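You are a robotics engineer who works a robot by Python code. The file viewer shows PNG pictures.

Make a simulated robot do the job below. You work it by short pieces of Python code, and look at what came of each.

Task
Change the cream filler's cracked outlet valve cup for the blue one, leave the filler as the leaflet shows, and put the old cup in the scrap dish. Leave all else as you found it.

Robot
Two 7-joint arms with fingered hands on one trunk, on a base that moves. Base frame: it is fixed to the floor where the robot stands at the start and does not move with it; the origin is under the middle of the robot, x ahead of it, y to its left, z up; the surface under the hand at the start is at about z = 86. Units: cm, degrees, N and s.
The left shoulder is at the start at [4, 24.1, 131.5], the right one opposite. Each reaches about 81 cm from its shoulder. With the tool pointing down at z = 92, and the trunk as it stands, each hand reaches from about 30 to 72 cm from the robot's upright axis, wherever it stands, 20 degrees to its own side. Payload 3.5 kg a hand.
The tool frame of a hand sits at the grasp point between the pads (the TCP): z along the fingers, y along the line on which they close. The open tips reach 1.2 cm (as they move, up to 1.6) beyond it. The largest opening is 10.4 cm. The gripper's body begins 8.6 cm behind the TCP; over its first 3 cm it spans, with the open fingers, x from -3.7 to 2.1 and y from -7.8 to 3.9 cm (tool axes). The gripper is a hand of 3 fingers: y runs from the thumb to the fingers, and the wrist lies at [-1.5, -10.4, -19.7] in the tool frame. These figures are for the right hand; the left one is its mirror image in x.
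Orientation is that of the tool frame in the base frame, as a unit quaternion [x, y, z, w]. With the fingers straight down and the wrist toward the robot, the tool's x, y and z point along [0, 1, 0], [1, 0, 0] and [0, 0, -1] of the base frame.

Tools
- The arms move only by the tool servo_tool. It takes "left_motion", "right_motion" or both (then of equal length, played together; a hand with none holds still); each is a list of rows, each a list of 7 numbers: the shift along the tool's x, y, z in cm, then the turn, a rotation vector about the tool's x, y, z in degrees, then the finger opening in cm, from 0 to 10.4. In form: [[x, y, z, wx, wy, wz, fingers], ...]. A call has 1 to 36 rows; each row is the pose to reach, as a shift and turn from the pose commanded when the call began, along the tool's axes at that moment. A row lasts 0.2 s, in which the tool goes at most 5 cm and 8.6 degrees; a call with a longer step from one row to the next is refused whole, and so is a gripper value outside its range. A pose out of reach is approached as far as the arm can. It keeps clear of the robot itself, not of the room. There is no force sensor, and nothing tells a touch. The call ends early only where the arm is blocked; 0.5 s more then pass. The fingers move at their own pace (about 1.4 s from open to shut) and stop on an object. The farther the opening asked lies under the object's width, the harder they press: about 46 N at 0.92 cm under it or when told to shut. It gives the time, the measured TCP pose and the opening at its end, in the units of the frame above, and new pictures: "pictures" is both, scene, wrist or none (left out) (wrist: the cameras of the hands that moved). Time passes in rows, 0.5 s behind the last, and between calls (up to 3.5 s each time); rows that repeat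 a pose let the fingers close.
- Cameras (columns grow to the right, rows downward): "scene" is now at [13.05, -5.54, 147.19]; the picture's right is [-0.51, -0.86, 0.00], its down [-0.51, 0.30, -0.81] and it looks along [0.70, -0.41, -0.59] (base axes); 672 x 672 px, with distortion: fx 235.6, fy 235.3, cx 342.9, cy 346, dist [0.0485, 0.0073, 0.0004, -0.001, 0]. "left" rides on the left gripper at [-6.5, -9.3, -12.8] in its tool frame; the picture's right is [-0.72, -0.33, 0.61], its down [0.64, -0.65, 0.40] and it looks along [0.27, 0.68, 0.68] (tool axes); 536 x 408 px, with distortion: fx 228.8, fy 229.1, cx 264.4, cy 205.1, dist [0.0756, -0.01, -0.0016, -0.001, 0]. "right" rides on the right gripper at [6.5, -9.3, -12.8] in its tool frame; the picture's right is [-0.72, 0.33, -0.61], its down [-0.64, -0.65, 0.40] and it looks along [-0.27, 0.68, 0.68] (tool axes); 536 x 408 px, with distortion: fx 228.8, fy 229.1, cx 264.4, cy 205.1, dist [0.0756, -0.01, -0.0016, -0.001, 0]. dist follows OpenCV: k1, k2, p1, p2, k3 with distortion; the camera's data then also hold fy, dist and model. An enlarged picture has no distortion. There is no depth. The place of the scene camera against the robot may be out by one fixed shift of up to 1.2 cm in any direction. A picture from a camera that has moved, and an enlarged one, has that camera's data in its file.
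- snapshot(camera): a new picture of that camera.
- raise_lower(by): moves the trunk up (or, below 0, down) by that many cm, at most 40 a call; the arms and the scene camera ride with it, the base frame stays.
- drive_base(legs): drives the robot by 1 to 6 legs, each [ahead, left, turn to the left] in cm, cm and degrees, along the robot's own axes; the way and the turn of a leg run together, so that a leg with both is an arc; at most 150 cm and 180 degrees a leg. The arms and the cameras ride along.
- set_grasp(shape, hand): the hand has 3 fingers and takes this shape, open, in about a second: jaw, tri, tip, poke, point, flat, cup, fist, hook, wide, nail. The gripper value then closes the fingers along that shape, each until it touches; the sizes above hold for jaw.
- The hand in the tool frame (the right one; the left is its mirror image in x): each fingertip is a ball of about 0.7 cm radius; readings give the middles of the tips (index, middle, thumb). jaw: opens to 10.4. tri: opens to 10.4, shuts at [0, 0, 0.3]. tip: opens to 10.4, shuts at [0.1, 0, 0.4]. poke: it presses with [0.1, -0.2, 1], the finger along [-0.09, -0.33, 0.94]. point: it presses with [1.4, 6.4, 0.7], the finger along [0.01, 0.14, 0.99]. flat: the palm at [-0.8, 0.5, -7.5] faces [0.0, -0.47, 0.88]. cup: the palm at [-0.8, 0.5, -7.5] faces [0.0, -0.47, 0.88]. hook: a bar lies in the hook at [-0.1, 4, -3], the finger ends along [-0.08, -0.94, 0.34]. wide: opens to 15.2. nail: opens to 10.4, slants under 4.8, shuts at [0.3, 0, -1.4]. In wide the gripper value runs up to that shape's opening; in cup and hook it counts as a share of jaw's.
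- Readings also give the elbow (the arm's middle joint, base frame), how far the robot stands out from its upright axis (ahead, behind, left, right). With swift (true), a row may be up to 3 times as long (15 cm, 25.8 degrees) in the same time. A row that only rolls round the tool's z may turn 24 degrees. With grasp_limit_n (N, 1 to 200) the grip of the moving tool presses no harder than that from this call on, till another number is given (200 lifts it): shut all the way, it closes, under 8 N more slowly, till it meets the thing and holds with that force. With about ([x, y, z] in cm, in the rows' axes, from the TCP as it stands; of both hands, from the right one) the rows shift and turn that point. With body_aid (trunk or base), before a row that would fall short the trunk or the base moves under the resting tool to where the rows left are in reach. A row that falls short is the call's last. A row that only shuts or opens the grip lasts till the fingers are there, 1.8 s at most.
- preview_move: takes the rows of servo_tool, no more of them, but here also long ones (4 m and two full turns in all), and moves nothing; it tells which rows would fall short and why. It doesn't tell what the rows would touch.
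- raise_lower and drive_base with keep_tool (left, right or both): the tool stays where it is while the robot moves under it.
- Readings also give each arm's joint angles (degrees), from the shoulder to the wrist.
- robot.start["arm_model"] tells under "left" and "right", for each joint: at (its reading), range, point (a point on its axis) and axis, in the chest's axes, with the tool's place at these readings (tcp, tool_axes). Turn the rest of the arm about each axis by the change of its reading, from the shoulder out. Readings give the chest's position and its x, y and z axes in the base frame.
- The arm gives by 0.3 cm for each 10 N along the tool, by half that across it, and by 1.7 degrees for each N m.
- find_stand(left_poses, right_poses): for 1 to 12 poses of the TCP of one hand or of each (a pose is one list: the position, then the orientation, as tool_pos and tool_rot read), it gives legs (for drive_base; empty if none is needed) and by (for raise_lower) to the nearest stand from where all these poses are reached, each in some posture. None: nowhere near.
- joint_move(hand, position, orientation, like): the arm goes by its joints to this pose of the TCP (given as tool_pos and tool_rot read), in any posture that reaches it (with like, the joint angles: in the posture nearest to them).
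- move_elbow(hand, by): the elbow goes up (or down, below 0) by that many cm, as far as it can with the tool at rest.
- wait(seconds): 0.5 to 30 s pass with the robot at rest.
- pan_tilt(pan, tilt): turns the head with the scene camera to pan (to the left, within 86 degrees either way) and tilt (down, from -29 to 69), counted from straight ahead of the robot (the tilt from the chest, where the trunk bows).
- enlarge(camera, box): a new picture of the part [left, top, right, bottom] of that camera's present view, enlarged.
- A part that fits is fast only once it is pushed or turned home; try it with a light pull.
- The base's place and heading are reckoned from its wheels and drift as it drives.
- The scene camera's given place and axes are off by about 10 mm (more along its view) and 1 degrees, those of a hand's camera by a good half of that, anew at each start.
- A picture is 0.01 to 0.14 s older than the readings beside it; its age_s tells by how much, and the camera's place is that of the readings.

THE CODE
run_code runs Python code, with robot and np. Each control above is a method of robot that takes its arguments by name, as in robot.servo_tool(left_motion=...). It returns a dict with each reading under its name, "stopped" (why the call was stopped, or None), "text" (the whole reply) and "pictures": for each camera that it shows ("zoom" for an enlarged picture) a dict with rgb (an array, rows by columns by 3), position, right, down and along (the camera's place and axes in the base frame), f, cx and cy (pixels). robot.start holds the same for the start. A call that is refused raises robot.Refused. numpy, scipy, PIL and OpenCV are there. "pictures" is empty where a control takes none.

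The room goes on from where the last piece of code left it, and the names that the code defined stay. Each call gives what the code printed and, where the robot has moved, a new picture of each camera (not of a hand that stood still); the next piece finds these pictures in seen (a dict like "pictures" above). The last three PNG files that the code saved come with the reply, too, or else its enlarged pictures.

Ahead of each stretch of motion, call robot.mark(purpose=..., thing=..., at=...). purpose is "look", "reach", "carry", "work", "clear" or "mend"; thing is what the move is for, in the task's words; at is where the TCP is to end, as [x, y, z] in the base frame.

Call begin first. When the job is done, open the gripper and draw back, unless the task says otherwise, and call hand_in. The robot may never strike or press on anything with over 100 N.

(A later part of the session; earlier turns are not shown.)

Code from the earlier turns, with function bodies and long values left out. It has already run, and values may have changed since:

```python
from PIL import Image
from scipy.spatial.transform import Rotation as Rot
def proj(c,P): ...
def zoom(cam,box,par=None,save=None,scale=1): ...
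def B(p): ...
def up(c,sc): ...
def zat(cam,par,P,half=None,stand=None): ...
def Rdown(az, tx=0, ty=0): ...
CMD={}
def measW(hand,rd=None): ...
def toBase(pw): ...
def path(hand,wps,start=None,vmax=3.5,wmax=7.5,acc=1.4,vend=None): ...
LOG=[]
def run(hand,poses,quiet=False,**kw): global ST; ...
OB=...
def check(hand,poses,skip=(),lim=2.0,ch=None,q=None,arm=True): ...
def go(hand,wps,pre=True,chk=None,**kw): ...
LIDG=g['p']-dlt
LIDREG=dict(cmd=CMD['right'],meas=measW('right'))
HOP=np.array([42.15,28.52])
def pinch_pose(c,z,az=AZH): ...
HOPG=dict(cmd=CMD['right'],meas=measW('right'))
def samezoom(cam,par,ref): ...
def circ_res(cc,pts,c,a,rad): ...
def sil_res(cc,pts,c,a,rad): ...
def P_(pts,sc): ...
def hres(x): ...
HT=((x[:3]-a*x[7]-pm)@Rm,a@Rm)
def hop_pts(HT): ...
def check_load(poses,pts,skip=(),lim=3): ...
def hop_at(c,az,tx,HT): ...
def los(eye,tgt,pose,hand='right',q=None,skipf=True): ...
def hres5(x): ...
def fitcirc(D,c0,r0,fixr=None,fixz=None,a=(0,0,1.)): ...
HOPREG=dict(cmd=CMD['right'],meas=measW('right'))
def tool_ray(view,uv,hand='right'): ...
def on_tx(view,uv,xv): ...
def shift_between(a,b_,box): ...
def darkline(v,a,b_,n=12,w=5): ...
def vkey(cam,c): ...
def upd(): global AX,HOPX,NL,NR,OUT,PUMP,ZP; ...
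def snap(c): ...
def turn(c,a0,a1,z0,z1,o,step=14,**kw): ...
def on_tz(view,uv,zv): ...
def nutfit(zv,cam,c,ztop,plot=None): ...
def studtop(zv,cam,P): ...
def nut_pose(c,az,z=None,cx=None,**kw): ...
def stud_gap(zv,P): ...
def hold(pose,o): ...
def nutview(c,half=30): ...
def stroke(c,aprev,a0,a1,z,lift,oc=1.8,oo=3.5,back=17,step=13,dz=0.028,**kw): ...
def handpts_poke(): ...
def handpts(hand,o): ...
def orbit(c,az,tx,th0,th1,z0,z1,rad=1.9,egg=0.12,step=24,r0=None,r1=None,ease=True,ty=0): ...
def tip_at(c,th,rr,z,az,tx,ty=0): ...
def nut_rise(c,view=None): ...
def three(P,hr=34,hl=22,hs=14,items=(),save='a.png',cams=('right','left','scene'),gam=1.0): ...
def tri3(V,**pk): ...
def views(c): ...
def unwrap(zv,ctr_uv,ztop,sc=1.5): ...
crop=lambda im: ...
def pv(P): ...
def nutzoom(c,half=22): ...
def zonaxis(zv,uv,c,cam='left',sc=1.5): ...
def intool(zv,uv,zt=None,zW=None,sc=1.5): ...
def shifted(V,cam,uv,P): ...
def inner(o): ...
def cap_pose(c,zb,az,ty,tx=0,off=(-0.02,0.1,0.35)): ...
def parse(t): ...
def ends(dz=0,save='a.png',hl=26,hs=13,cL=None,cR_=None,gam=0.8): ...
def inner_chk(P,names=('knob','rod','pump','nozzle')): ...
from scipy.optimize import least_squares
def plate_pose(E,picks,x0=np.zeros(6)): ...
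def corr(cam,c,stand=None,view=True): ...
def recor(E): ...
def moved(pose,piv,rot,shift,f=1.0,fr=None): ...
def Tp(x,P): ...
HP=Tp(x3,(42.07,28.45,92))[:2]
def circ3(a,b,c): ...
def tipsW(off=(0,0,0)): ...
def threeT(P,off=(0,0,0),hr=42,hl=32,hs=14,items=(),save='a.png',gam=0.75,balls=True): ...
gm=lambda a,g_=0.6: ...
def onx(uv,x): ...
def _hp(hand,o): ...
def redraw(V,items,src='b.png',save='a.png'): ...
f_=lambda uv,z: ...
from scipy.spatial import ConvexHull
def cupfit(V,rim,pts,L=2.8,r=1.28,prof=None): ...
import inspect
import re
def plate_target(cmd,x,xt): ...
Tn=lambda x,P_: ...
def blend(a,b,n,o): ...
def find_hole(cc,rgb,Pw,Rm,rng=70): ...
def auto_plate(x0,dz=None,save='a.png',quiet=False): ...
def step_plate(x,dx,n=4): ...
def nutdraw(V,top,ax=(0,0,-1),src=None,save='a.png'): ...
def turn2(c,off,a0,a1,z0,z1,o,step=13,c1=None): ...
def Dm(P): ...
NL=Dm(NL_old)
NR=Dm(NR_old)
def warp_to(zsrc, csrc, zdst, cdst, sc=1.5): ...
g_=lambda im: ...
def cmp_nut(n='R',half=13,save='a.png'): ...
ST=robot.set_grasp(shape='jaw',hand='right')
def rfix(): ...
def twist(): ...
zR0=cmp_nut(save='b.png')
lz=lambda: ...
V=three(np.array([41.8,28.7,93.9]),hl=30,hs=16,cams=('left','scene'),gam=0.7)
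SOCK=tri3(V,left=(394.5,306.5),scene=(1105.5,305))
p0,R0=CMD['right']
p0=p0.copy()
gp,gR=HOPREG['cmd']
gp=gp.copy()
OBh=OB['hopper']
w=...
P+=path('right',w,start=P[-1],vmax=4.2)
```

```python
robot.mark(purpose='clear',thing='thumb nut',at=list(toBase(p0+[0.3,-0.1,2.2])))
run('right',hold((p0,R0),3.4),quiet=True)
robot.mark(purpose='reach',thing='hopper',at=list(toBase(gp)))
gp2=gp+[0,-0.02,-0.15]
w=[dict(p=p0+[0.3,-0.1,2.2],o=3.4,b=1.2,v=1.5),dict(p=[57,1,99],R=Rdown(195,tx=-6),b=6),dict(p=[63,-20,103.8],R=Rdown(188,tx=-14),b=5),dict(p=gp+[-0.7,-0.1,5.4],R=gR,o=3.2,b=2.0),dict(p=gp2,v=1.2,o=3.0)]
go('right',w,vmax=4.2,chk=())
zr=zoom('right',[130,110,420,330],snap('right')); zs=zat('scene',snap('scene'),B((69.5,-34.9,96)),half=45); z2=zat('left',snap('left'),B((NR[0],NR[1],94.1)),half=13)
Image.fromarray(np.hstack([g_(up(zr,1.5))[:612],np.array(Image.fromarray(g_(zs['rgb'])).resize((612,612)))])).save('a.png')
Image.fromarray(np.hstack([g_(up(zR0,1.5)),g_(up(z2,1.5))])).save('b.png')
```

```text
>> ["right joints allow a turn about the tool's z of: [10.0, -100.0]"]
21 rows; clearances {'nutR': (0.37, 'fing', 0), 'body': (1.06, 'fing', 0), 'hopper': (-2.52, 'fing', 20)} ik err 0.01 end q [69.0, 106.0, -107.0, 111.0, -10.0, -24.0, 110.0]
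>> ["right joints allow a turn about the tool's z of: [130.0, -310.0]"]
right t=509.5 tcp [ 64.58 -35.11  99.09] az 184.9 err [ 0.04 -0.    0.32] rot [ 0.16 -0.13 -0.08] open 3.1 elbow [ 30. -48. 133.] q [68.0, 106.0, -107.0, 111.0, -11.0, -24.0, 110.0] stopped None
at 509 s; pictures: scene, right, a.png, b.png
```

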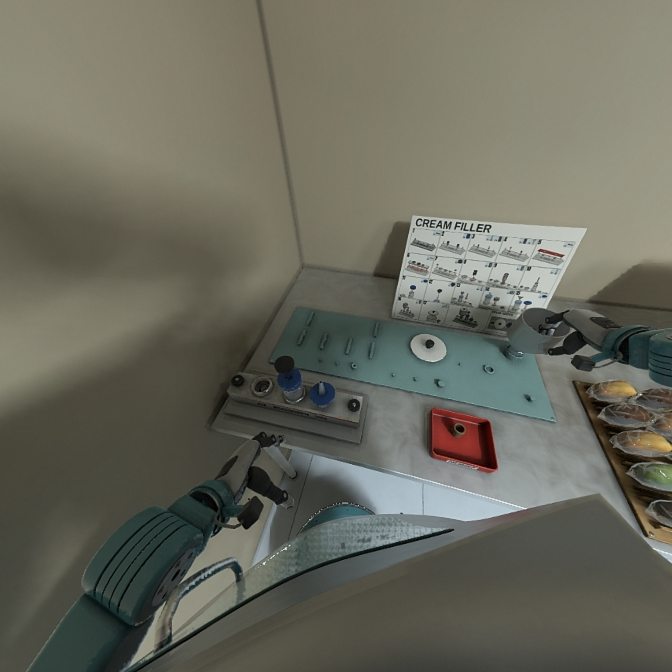

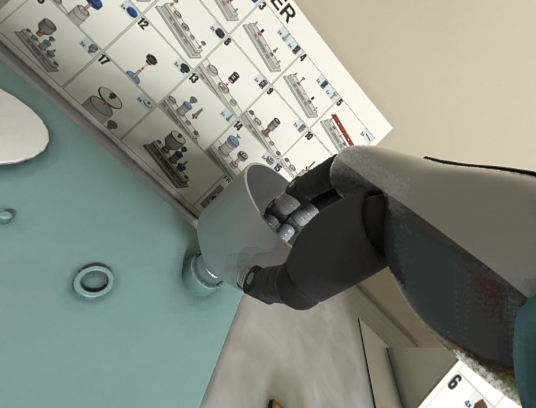

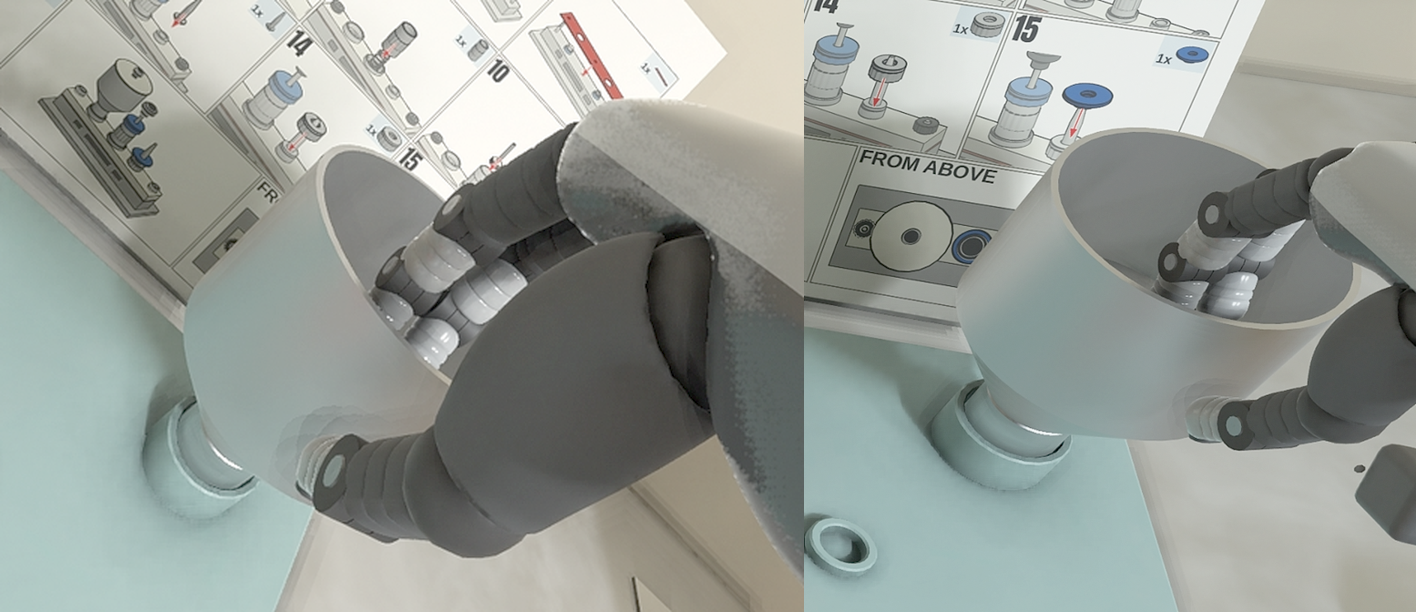

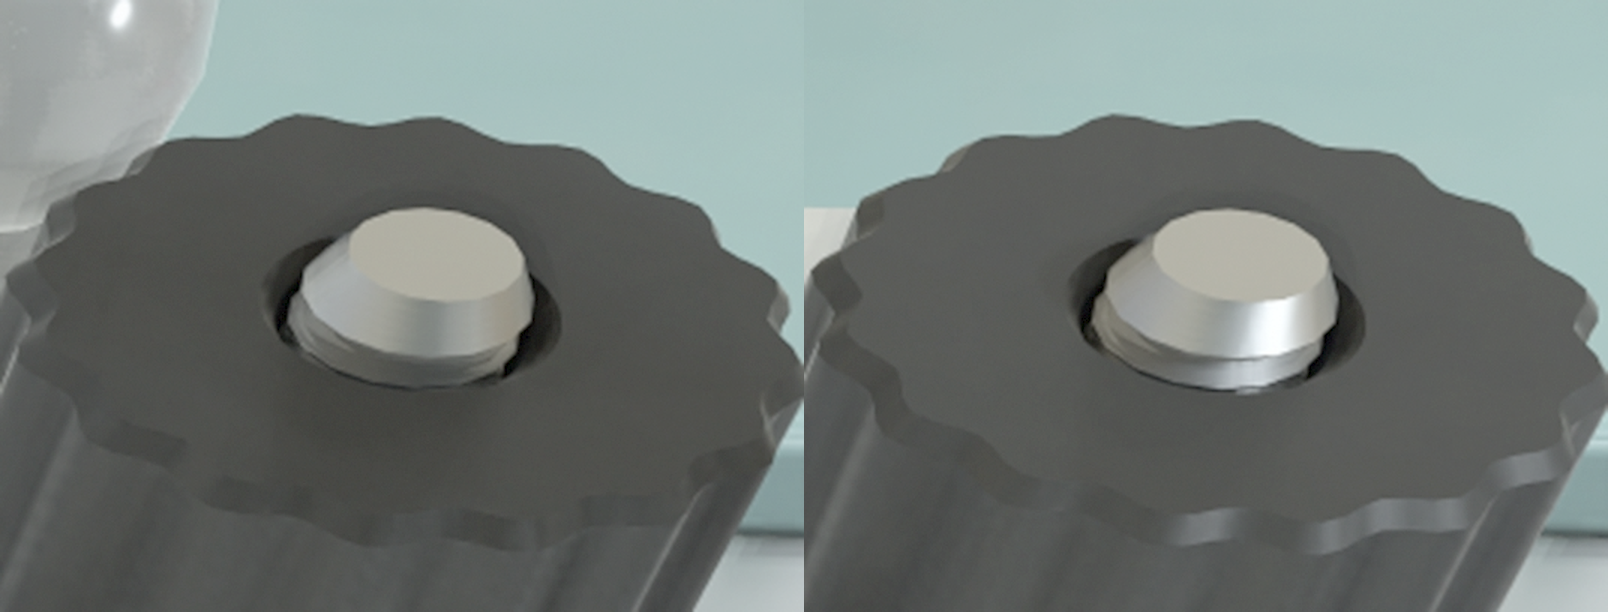

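```python
gp3=gp2+[0,0,-0.08]
run('right',[(gp3,gR,1.5),(gp3,gR,0),(gp3,gR,0)]); print(ST['right_fingertips'])
robot.mark(purpose='carry',thing='hopper',at=list(toBase(hop_at((SOCK[0],SOCK[1],92.75),225,-17,HT)['p'])))
go('right',[dict(p=gp3+[0,0,3.4],v=1.0)],pre=False); print(ST['right_fingertips'])
zr=zoom('right',[130,110,420,330],snap('right')); zs=zat('scene',snap('scene'),B((69.5,-34.9,97)),half=45)
Image.fromarray(np.hstack([g_(up(zr,1.5))[:612],np.array(Image.fromarray(g_(zs['rgb'])).resize((612,612)))])).save('a.png')
```

```text
>> ["right joints allow a turn about the tool's z of: [130.0, -310.0]"]
right t=511.6 tcp [ 64.47 -35.08  98.64] az 184.9 err [-0.06  0.03 -0.05] rot [ 0.07 -0.07 -0.09] open 0.01 elbow [ 30. -48. 133.] q [69.0, 106.0, -107.0, 111.0, -11.0, -24.0, 111.0] stopped None
[[0.63, 0.65, 0.32], [-1.09, 0.57, 0.26], [0.05, -0.5, 0.09]]
>> ["right joints allow a turn about the tool's z of: [130.0, -320.0]"]
right t=512.9 tcp [ 64.5  -34.96 102.14] az 184.8 err [-0.04  0.15  0.05] rot [ 0.03  0.1  -0.16] open 0.02 elbow [ 30. -48. 135.] q [62.0, 110.0, -97.0, 114.0, 0.0, -23.0, 102.0] stopped None
[[0.63, 0.65, 0.32], [-1.0, 0.58, 0.38], [0.05, -0.5, 0.09]]
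at 513 s; pictures: scene, right, a.png
```

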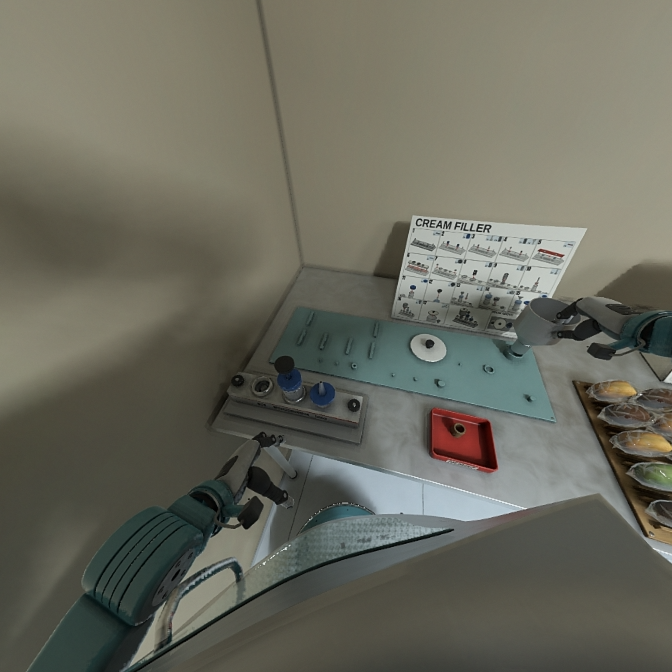

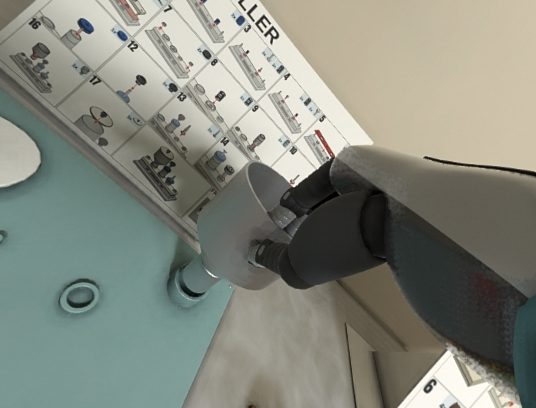

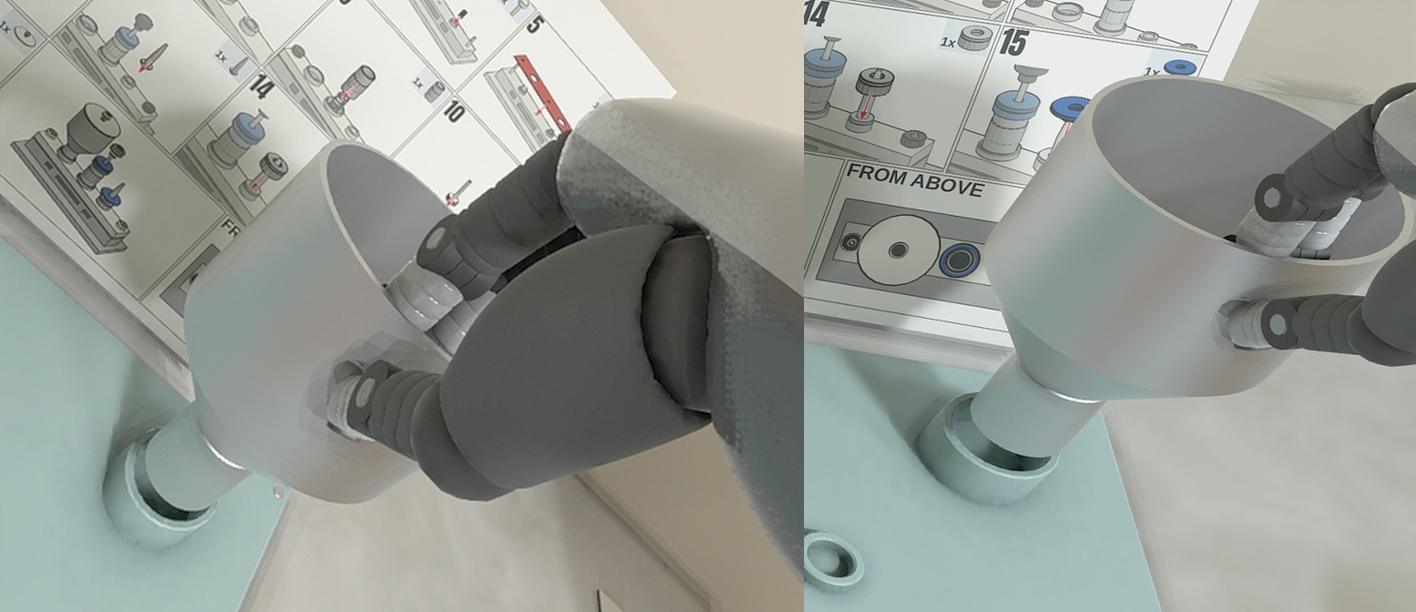

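```python
HT2=(np.array([0.04,1.24,12.72]),np.array([0.0,np.sin(np.radians(17)),-np.cos(np.radians(17))]))
p0,R0=CMD['right']; print('neck bottom now',p0+R0@HT2[0], 'axis',R0@HT2[1])
for k in ('hopper',): OB.pop(k,None)
HPt=hop_pts(HT2)
def hw(c,az,**kw): return dict(hop_at(c,az,-17,HT2),**kw)
for azS in (225,215):
    w=[hw((68.6,-30,95),187,b=3),hw((67,-8,97),200,b=8),hw((56,27.5,98),azS,b=6),hw((SOCK[0]+2.0,SOCK[1]+0.35,97.0),azS,b=1.5),hw((SOCK[0],SOCK[1]+0.1,95.2),azS,v=1.2)]
    P=path('right',w,vmax=3.6,acc=0.8); Pe=P+path('right',[hw((SOCK[0],SOCK[1],92.6),azS)],start=P[-1])
    check('right',Pe); check_load(P,HPt); pv(Pe)
```

```text
neck bottom now [ 69.42 -34.64  90.29] axis [-0.  0.  1.]
30 rows; clearances {'leftwrist': (1.67, 'cam', 27)} ik err 0.01 end q [61.0, 10.0, -86.0, 119.0, 6.0, -95.0, 78.0]
load clearances {'ringH': (1.76, 0), 'knob': (1.19, 26), 'neck': (1.3, 26), 'rod': (2.29, 26), 'pump': (2.19, 26), 'body': (2.48, 26)}
every row is in reach
right fingertips at the last pose, as now bent (base frame): [[60.7, -3.7, 104.2], [61.3, -5.2, 104.1], [59.9, -4.6, 104.1]]
30 rows; clearances {'leftwrist': (0.07, 'cam', 29)} ik err 0.01 end q [61.0, 3.0, -88.0, 114.0, 5.0, -105.0, 85.0]
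load clearances {'ringH': (1.77, 0), 'knob': (1.25, 26), 'neck': (1.3, 26), 'rod': (2.35, 26), 'pump': (2.22, 26), 'body': (2.48, 26)}
every row is in reach
right fingertips at the last pose, as now bent (base frame): [[60.6, -2.9, 104.2], [60.9, -4.5, 104.1], [59.6, -3.7, 104.1]]
at 513 s; pictures: scene
```

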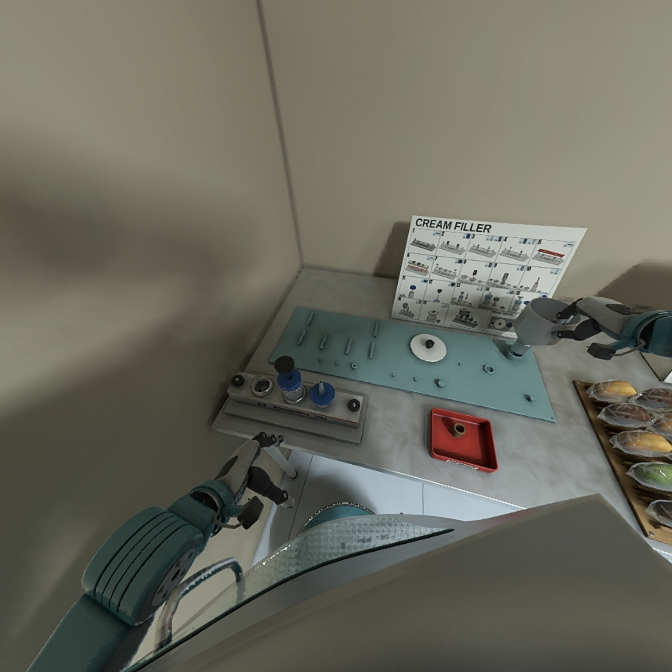

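```python
for azS in (233,240):
    w=[hw((68.6,-30,95),187,b=3),hw((67,-8,97),202,b=8),hw((56,27.5,98),azS,b=6),hw((SOCK[0]+2.0,SOCK[1]+0.4,97.0),azS,b=1.5),hw((SOCK[0],SOCK[1]+0.12,95.2),azS,v=1.2)]
    P=path('right',w,vmax=3.6,acc=0.8); Pe=P+path('right',[hw((SOCK[0],SOCK[1],92.6),azS)],start=P[-1])
    Pe+=[(Pe[-1][0]+[0,0,z],Pe[-1][1],3.0) for z in (0,1,2,3,4)]
    check('right',Pe,lim=4); check_load(P,HPt); pv(Pe)
```

```text
35 rows; clearances {'knob': (1.65, 'fing', 28), 'rod': (2.72, 'fing', 29), 'leftwrist': (3.86, 'cam', 27), 'leftcam': (2.74, 'cam', 29), 'pump': (3.06, 'thumb', 30)} ik err 0.01 end q [64.0, 14.0, -80.0, 124.0, 14.0, -91.0, 70.0]
load clearances {'ringH': (1.76, 0), 'knob': (1.22, 26), 'neck': (1.3, 26), 'rod': (2.32, 26), 'pump': (2.22, 26), 'body': (2.48, 26)}
every row is in reach
right fingertips at the last pose, as now bent (base frame): [[60.9, -4.2, 108.2], [61.7, -5.6, 108.1], [60.2, -5.3, 108.1]]
35 rows; clearances {'knob': (1.0, 'thumb', 29), 'rod': (2.11, 'thumb', 29), 'pump': (2.66, 'thumb', 30), 'leftcam': (3.42, 'cam', 30)} ik err 0.01 end q [64.0, 19.0, -79.0, 125.0, 18.0, -83.0, 64.0]
load clearances {'ringH': (1.76, 0), 'knob': (1.2, 26), 'neck': (1.3, 26), 'rod': (2.3, 26), 'pump': (2.2, 26), 'body': (2.48, 26)}
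every row is in reach
right fingertips at the last pose, as now bent (base frame): [[61.1, -4.7, 108.2], [62.0, -6.0, 108.1], [60.5, -5.8, 108.1]]
at 513 s; pictures: scene
```

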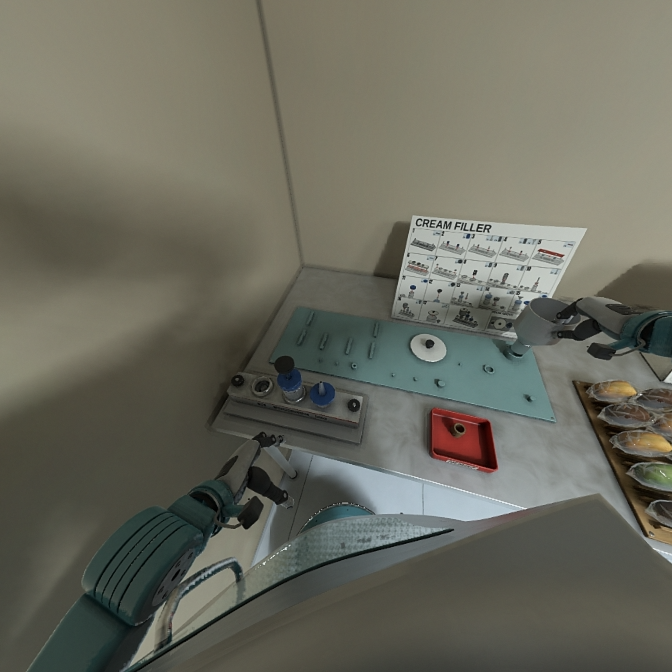

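```python
azS=232
w=[hw((68.6,-30,95),187,b=3),hw((67,-8,97),202,b=8),hw((56,27.8,98),azS,b=6),hw((SOCK[0]+2.0,SOCK[1]+0.5,97.0),azS,b=1.5),hw((SOCK[0],SOCK[1]+0.15,95.2),azS,v=1.2)]
go('right',w,vmax=3.6,acc=0.8); print(ST['right_fingertips'])
V=threeT(np.array([SOCK[0],SOCK[1],95.6]),hr=50,hl=36,hs=20,balls=False); SRC=np.array(Image.open('a.png'))
```

```text
>> ["right joints allow a turn about the tool's z of: [30.0, -240.0]"]
right t=518.7 tcp [ 38.55  25.08 106.99] az 232.0 err [-0.1   0.15 -0.01] rot [-0.18 -0.25 -0.07] open 0.01 elbow [ 46. -10. 117.] q [64.0, 14.0, -83.0, 122.0, 12.0, -90.0, 72.0] stopped None
[[0.58, 0.43, 0.3], [-1.05, 0.58, 0.33], [0.05, -0.5, 0.09]]
at 519 s; pictures: scene, right, a.png
```

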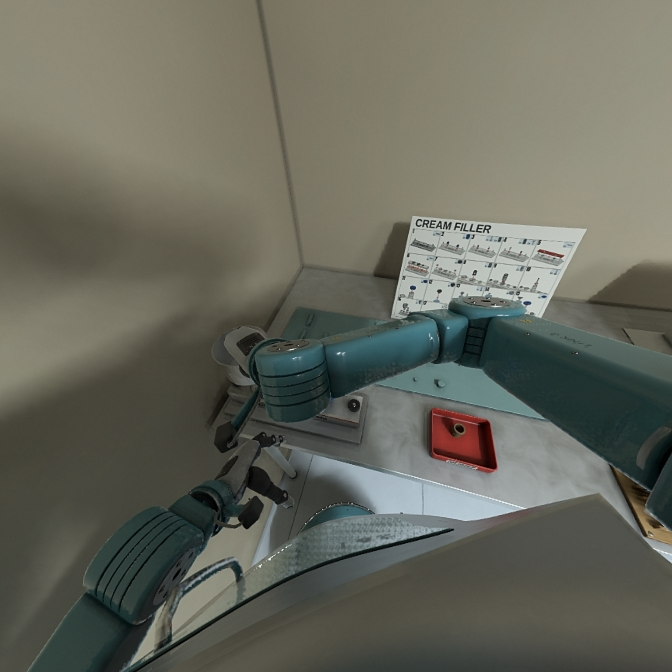

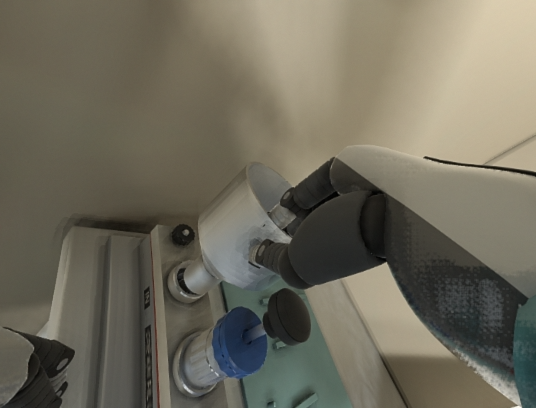

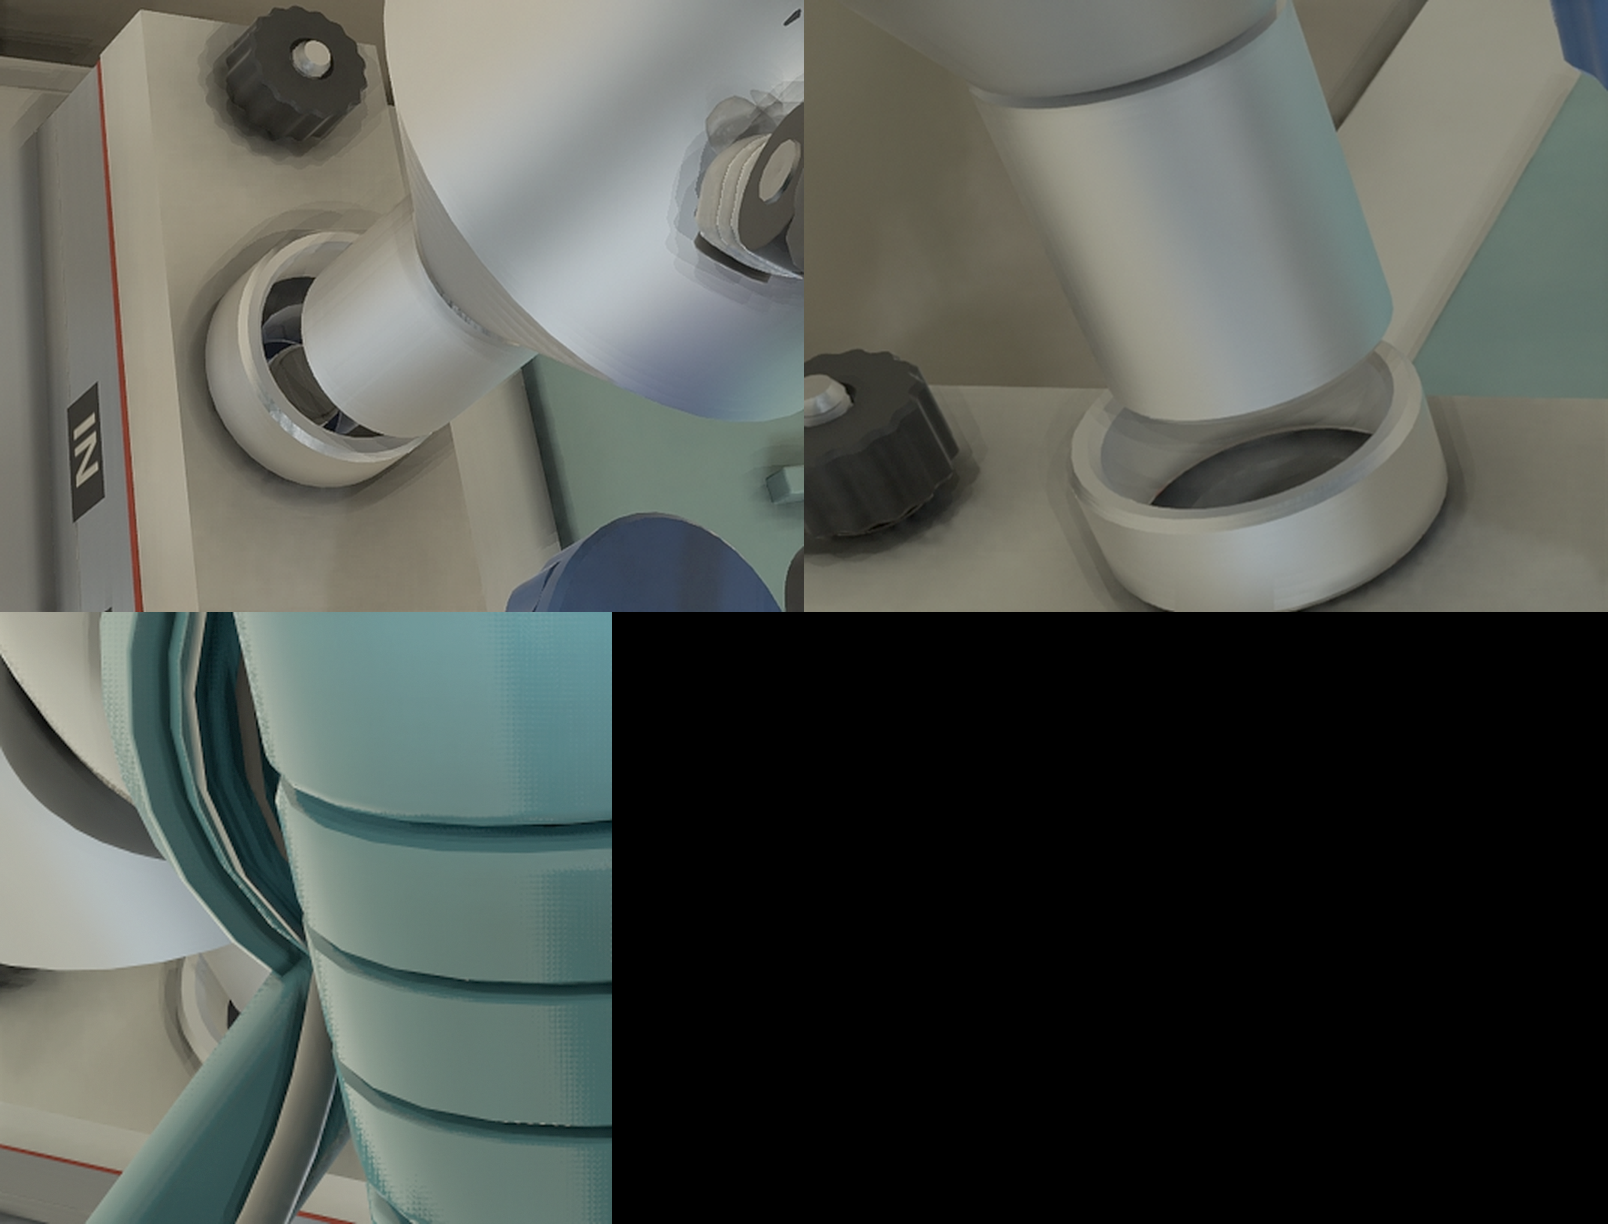

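```python
def cylfit(V,pts,b0,r=1.77,L=6.0,fitr=False):
    t=np.linspace(0,2*np.pi,160)
    def model(x):
        ax=np.array([x[3],x[4],1.]); ax/=np.linalg.norm(ax); e1=np.cross(ax,[0,1,0]); e1/=np.linalg.norm(e1); e2=np.cross(ax,e1); rr=r+(x[5] if fitr else 0)
        return np.vstack([b0+x[:3]+ax*h+rr*(np.outer(np.cos(t),e1)+np.outer(np.sin(t),e2)) for h in (0,L)])
    def res(x):
        M=model(x); out=[]
        for c,uv in pts.items():
            h=ConvexHull(proj(V[c][0],B(M))).equations; q=V[c][1](uv); out+=list((q@h[:,:2].T+h[:,2]).max(1))
        return np.r_[out,x[5]*5]
    s=least_squares(res,np.zeros(6),x_scale=[.1,.1,.1,.01,.01,.1]); print('bottom',b0+s.x[:3],'lean deg',np.degrees(s.x[3:5]),'dr',s.x[5],'res',s.fun.round(1)); return b0+s.x[:3],s.x[3:5]
V2=shifted(V,'right',(315,51),np.array([NL[0],NL[1],94.33]))
pts=dict(left=[(971,90),(1040,243),(1100,372),(1125,405),(1160,418),(1200,421),(1260,412),(1320,387),(1365,354),(1388,325),(1340,150),(1293,15),(1365,225)],right=[(345,252),(315,280),(303,305),(303,335),(312,370),(335,405),(365,429),(395,437),(420,434),(470,398),(530,356)])
nb,ln=cylfit(V2,pts,np.array([SOCK[0],SOCK[1],95.2]),fitr=True)
redraw({k:V2[k] for k in ('left','right')},[(SOCK,[(1.9,94.0),(2.25,93.95)]),(nb,[(1.77,nb[2])])],src='a.png',save='b.png'); Image.open('b.png').crop((0,0,1608,612)).save('b.png')
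print(nb[:2]-SOCK[:2])
```

```text
shift right [-0.01 -0.08 -0.04]
bottom [41.65 28.19 95.16] lean deg [0.45 2.89] dr 0.011540616639682566 res [-0.7  2.1  3.5  0.9 -0.1  0.2  0.7 -0.1 -1.  -0.6 -1.1 -1.  -1.9 -3.2 -2.4 -1.9 -2.7 -1.4  0.3  2.6  2.7  1.8 -0.4  2.9  0.1]
[ 0.01 -0.47]
at 519 s; pictures: b.png
```

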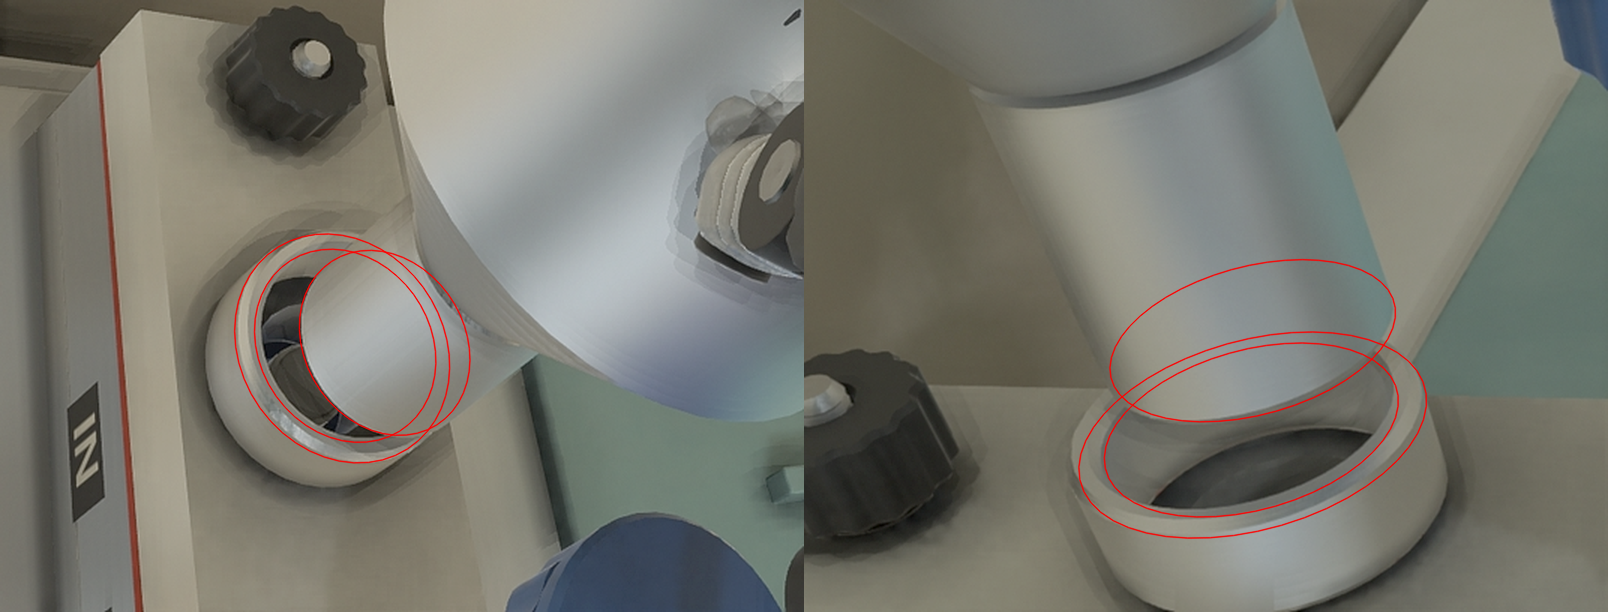

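```python
SOCK=np.array([41.71,28.72,94.0])
tg=moved(CMD['right'],nb,[np.degrees(ln[1]),-np.degrees(ln[0]),0],np.array([SOCK[0],SOCK[1],94.35])-nb); print(tg[0]-CMD['right'][0])
P=blend(CMD['right'],tg,5,0); check('right',P+[(tg[0]+[0,0,-1.7],tg[1],0)],lim=3)
run('right',P)
V=threeT(np.array([SOCK[0],SOCK[1],95.2]),hr=50,hl=36,hs=20,balls=False); Image.open('a.png').crop((0,0,1608,612)).save('b.png')
```

```text
[-0.03 -0.06 -1.01]
6 rows; clearances {'knob': (1.77, 'fing', 4), 'rod': (2.87, 'fing', 5), 'leftcam': (2.16, 'cam', 5)} ik err 0.01 end q [60.0, 16.0, -87.0, 122.0, 5.0, -85.0, 75.0]
>> ["right joints allow a turn about the tool's z of: [40.0, -70.0]"]
right t=519.9 tcp [ 38.62  24.97 105.9 ] az 231.7 err [-0.    0.11 -0.09] rot [-0.21 -0.27  0.05] open 0.01 elbow [ 46. -11. 116.] q [62.0, 16.0, -85.0, 123.0, 7.0, -87.0, 74.0] stopped None
at 520 s; pictures: scene, right, a.png, b.png
```

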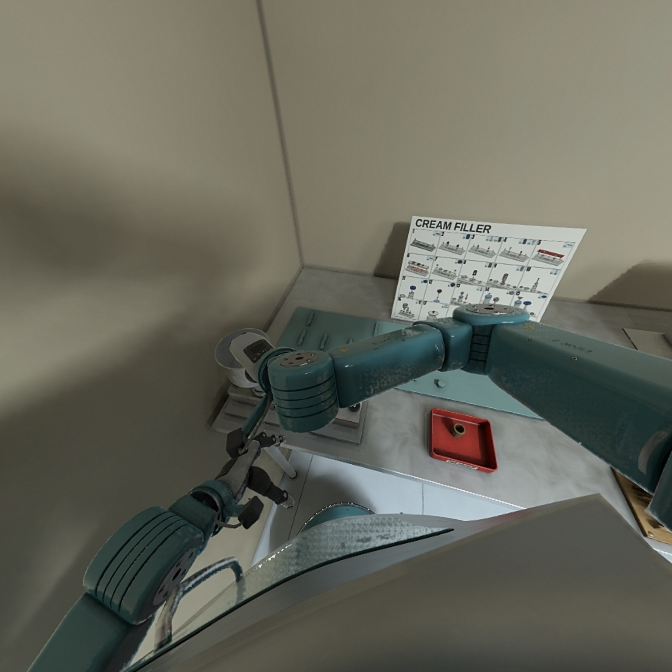

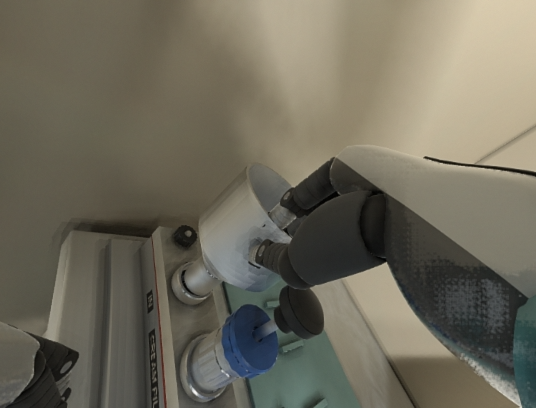

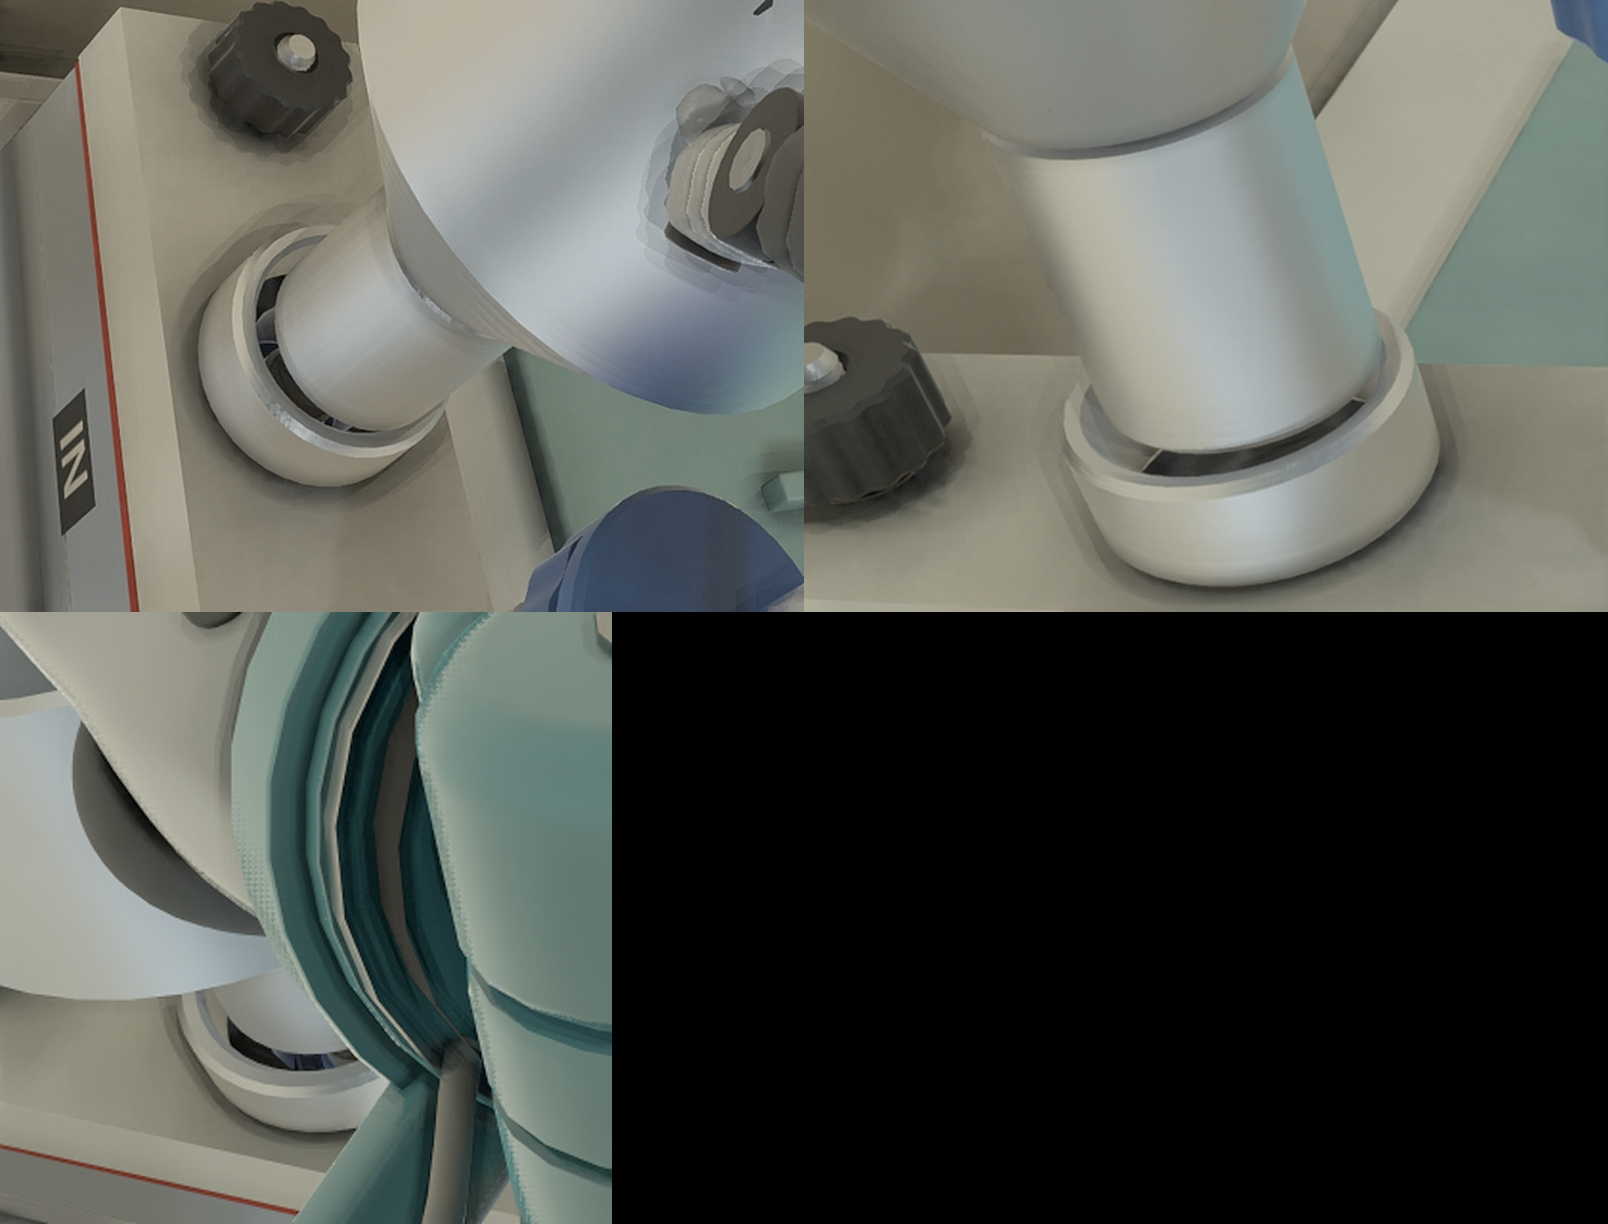

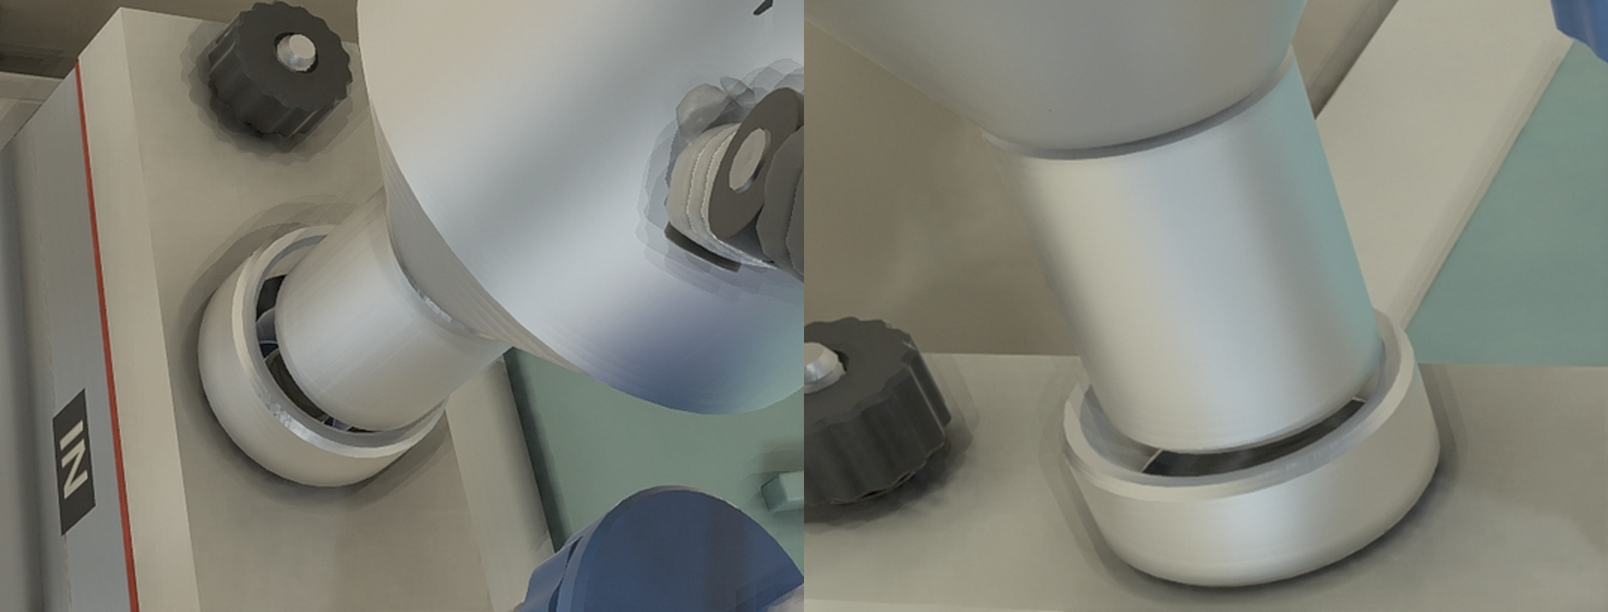

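```python
print(CMD['right'] if isinstance(CMD,dict) else CMD)
print(measW('right'))
```

```text
(array([ 38.62,  24.86, 105.99]), array([[-0.79,  0.59,  0.19],
       [ 0.62,  0.74,  0.28],
       [ 0.02,  0.33, -0.94]]))
(array([ 38.62,  24.97, 105.9 ]), array([[-0.79,  0.58,  0.19],
       [ 0.61,  0.74,  0.27],
       [ 0.02,  0.33, -0.94]]))
at 520 s; pictures: none, as the robot has not moved
```

```python
V=threeT(np.array([41.71,28.72,94.6]),hr=42,hl=34,hs=16,balls=False,save='b.png')
redraw(V,[((41.71,28.72),[(1.9,94.0),(1.77,94.35),(1.77,96.0)])],'b.png','a.png')
```

```text
at 520 s; pictures: b.png, a.png
```

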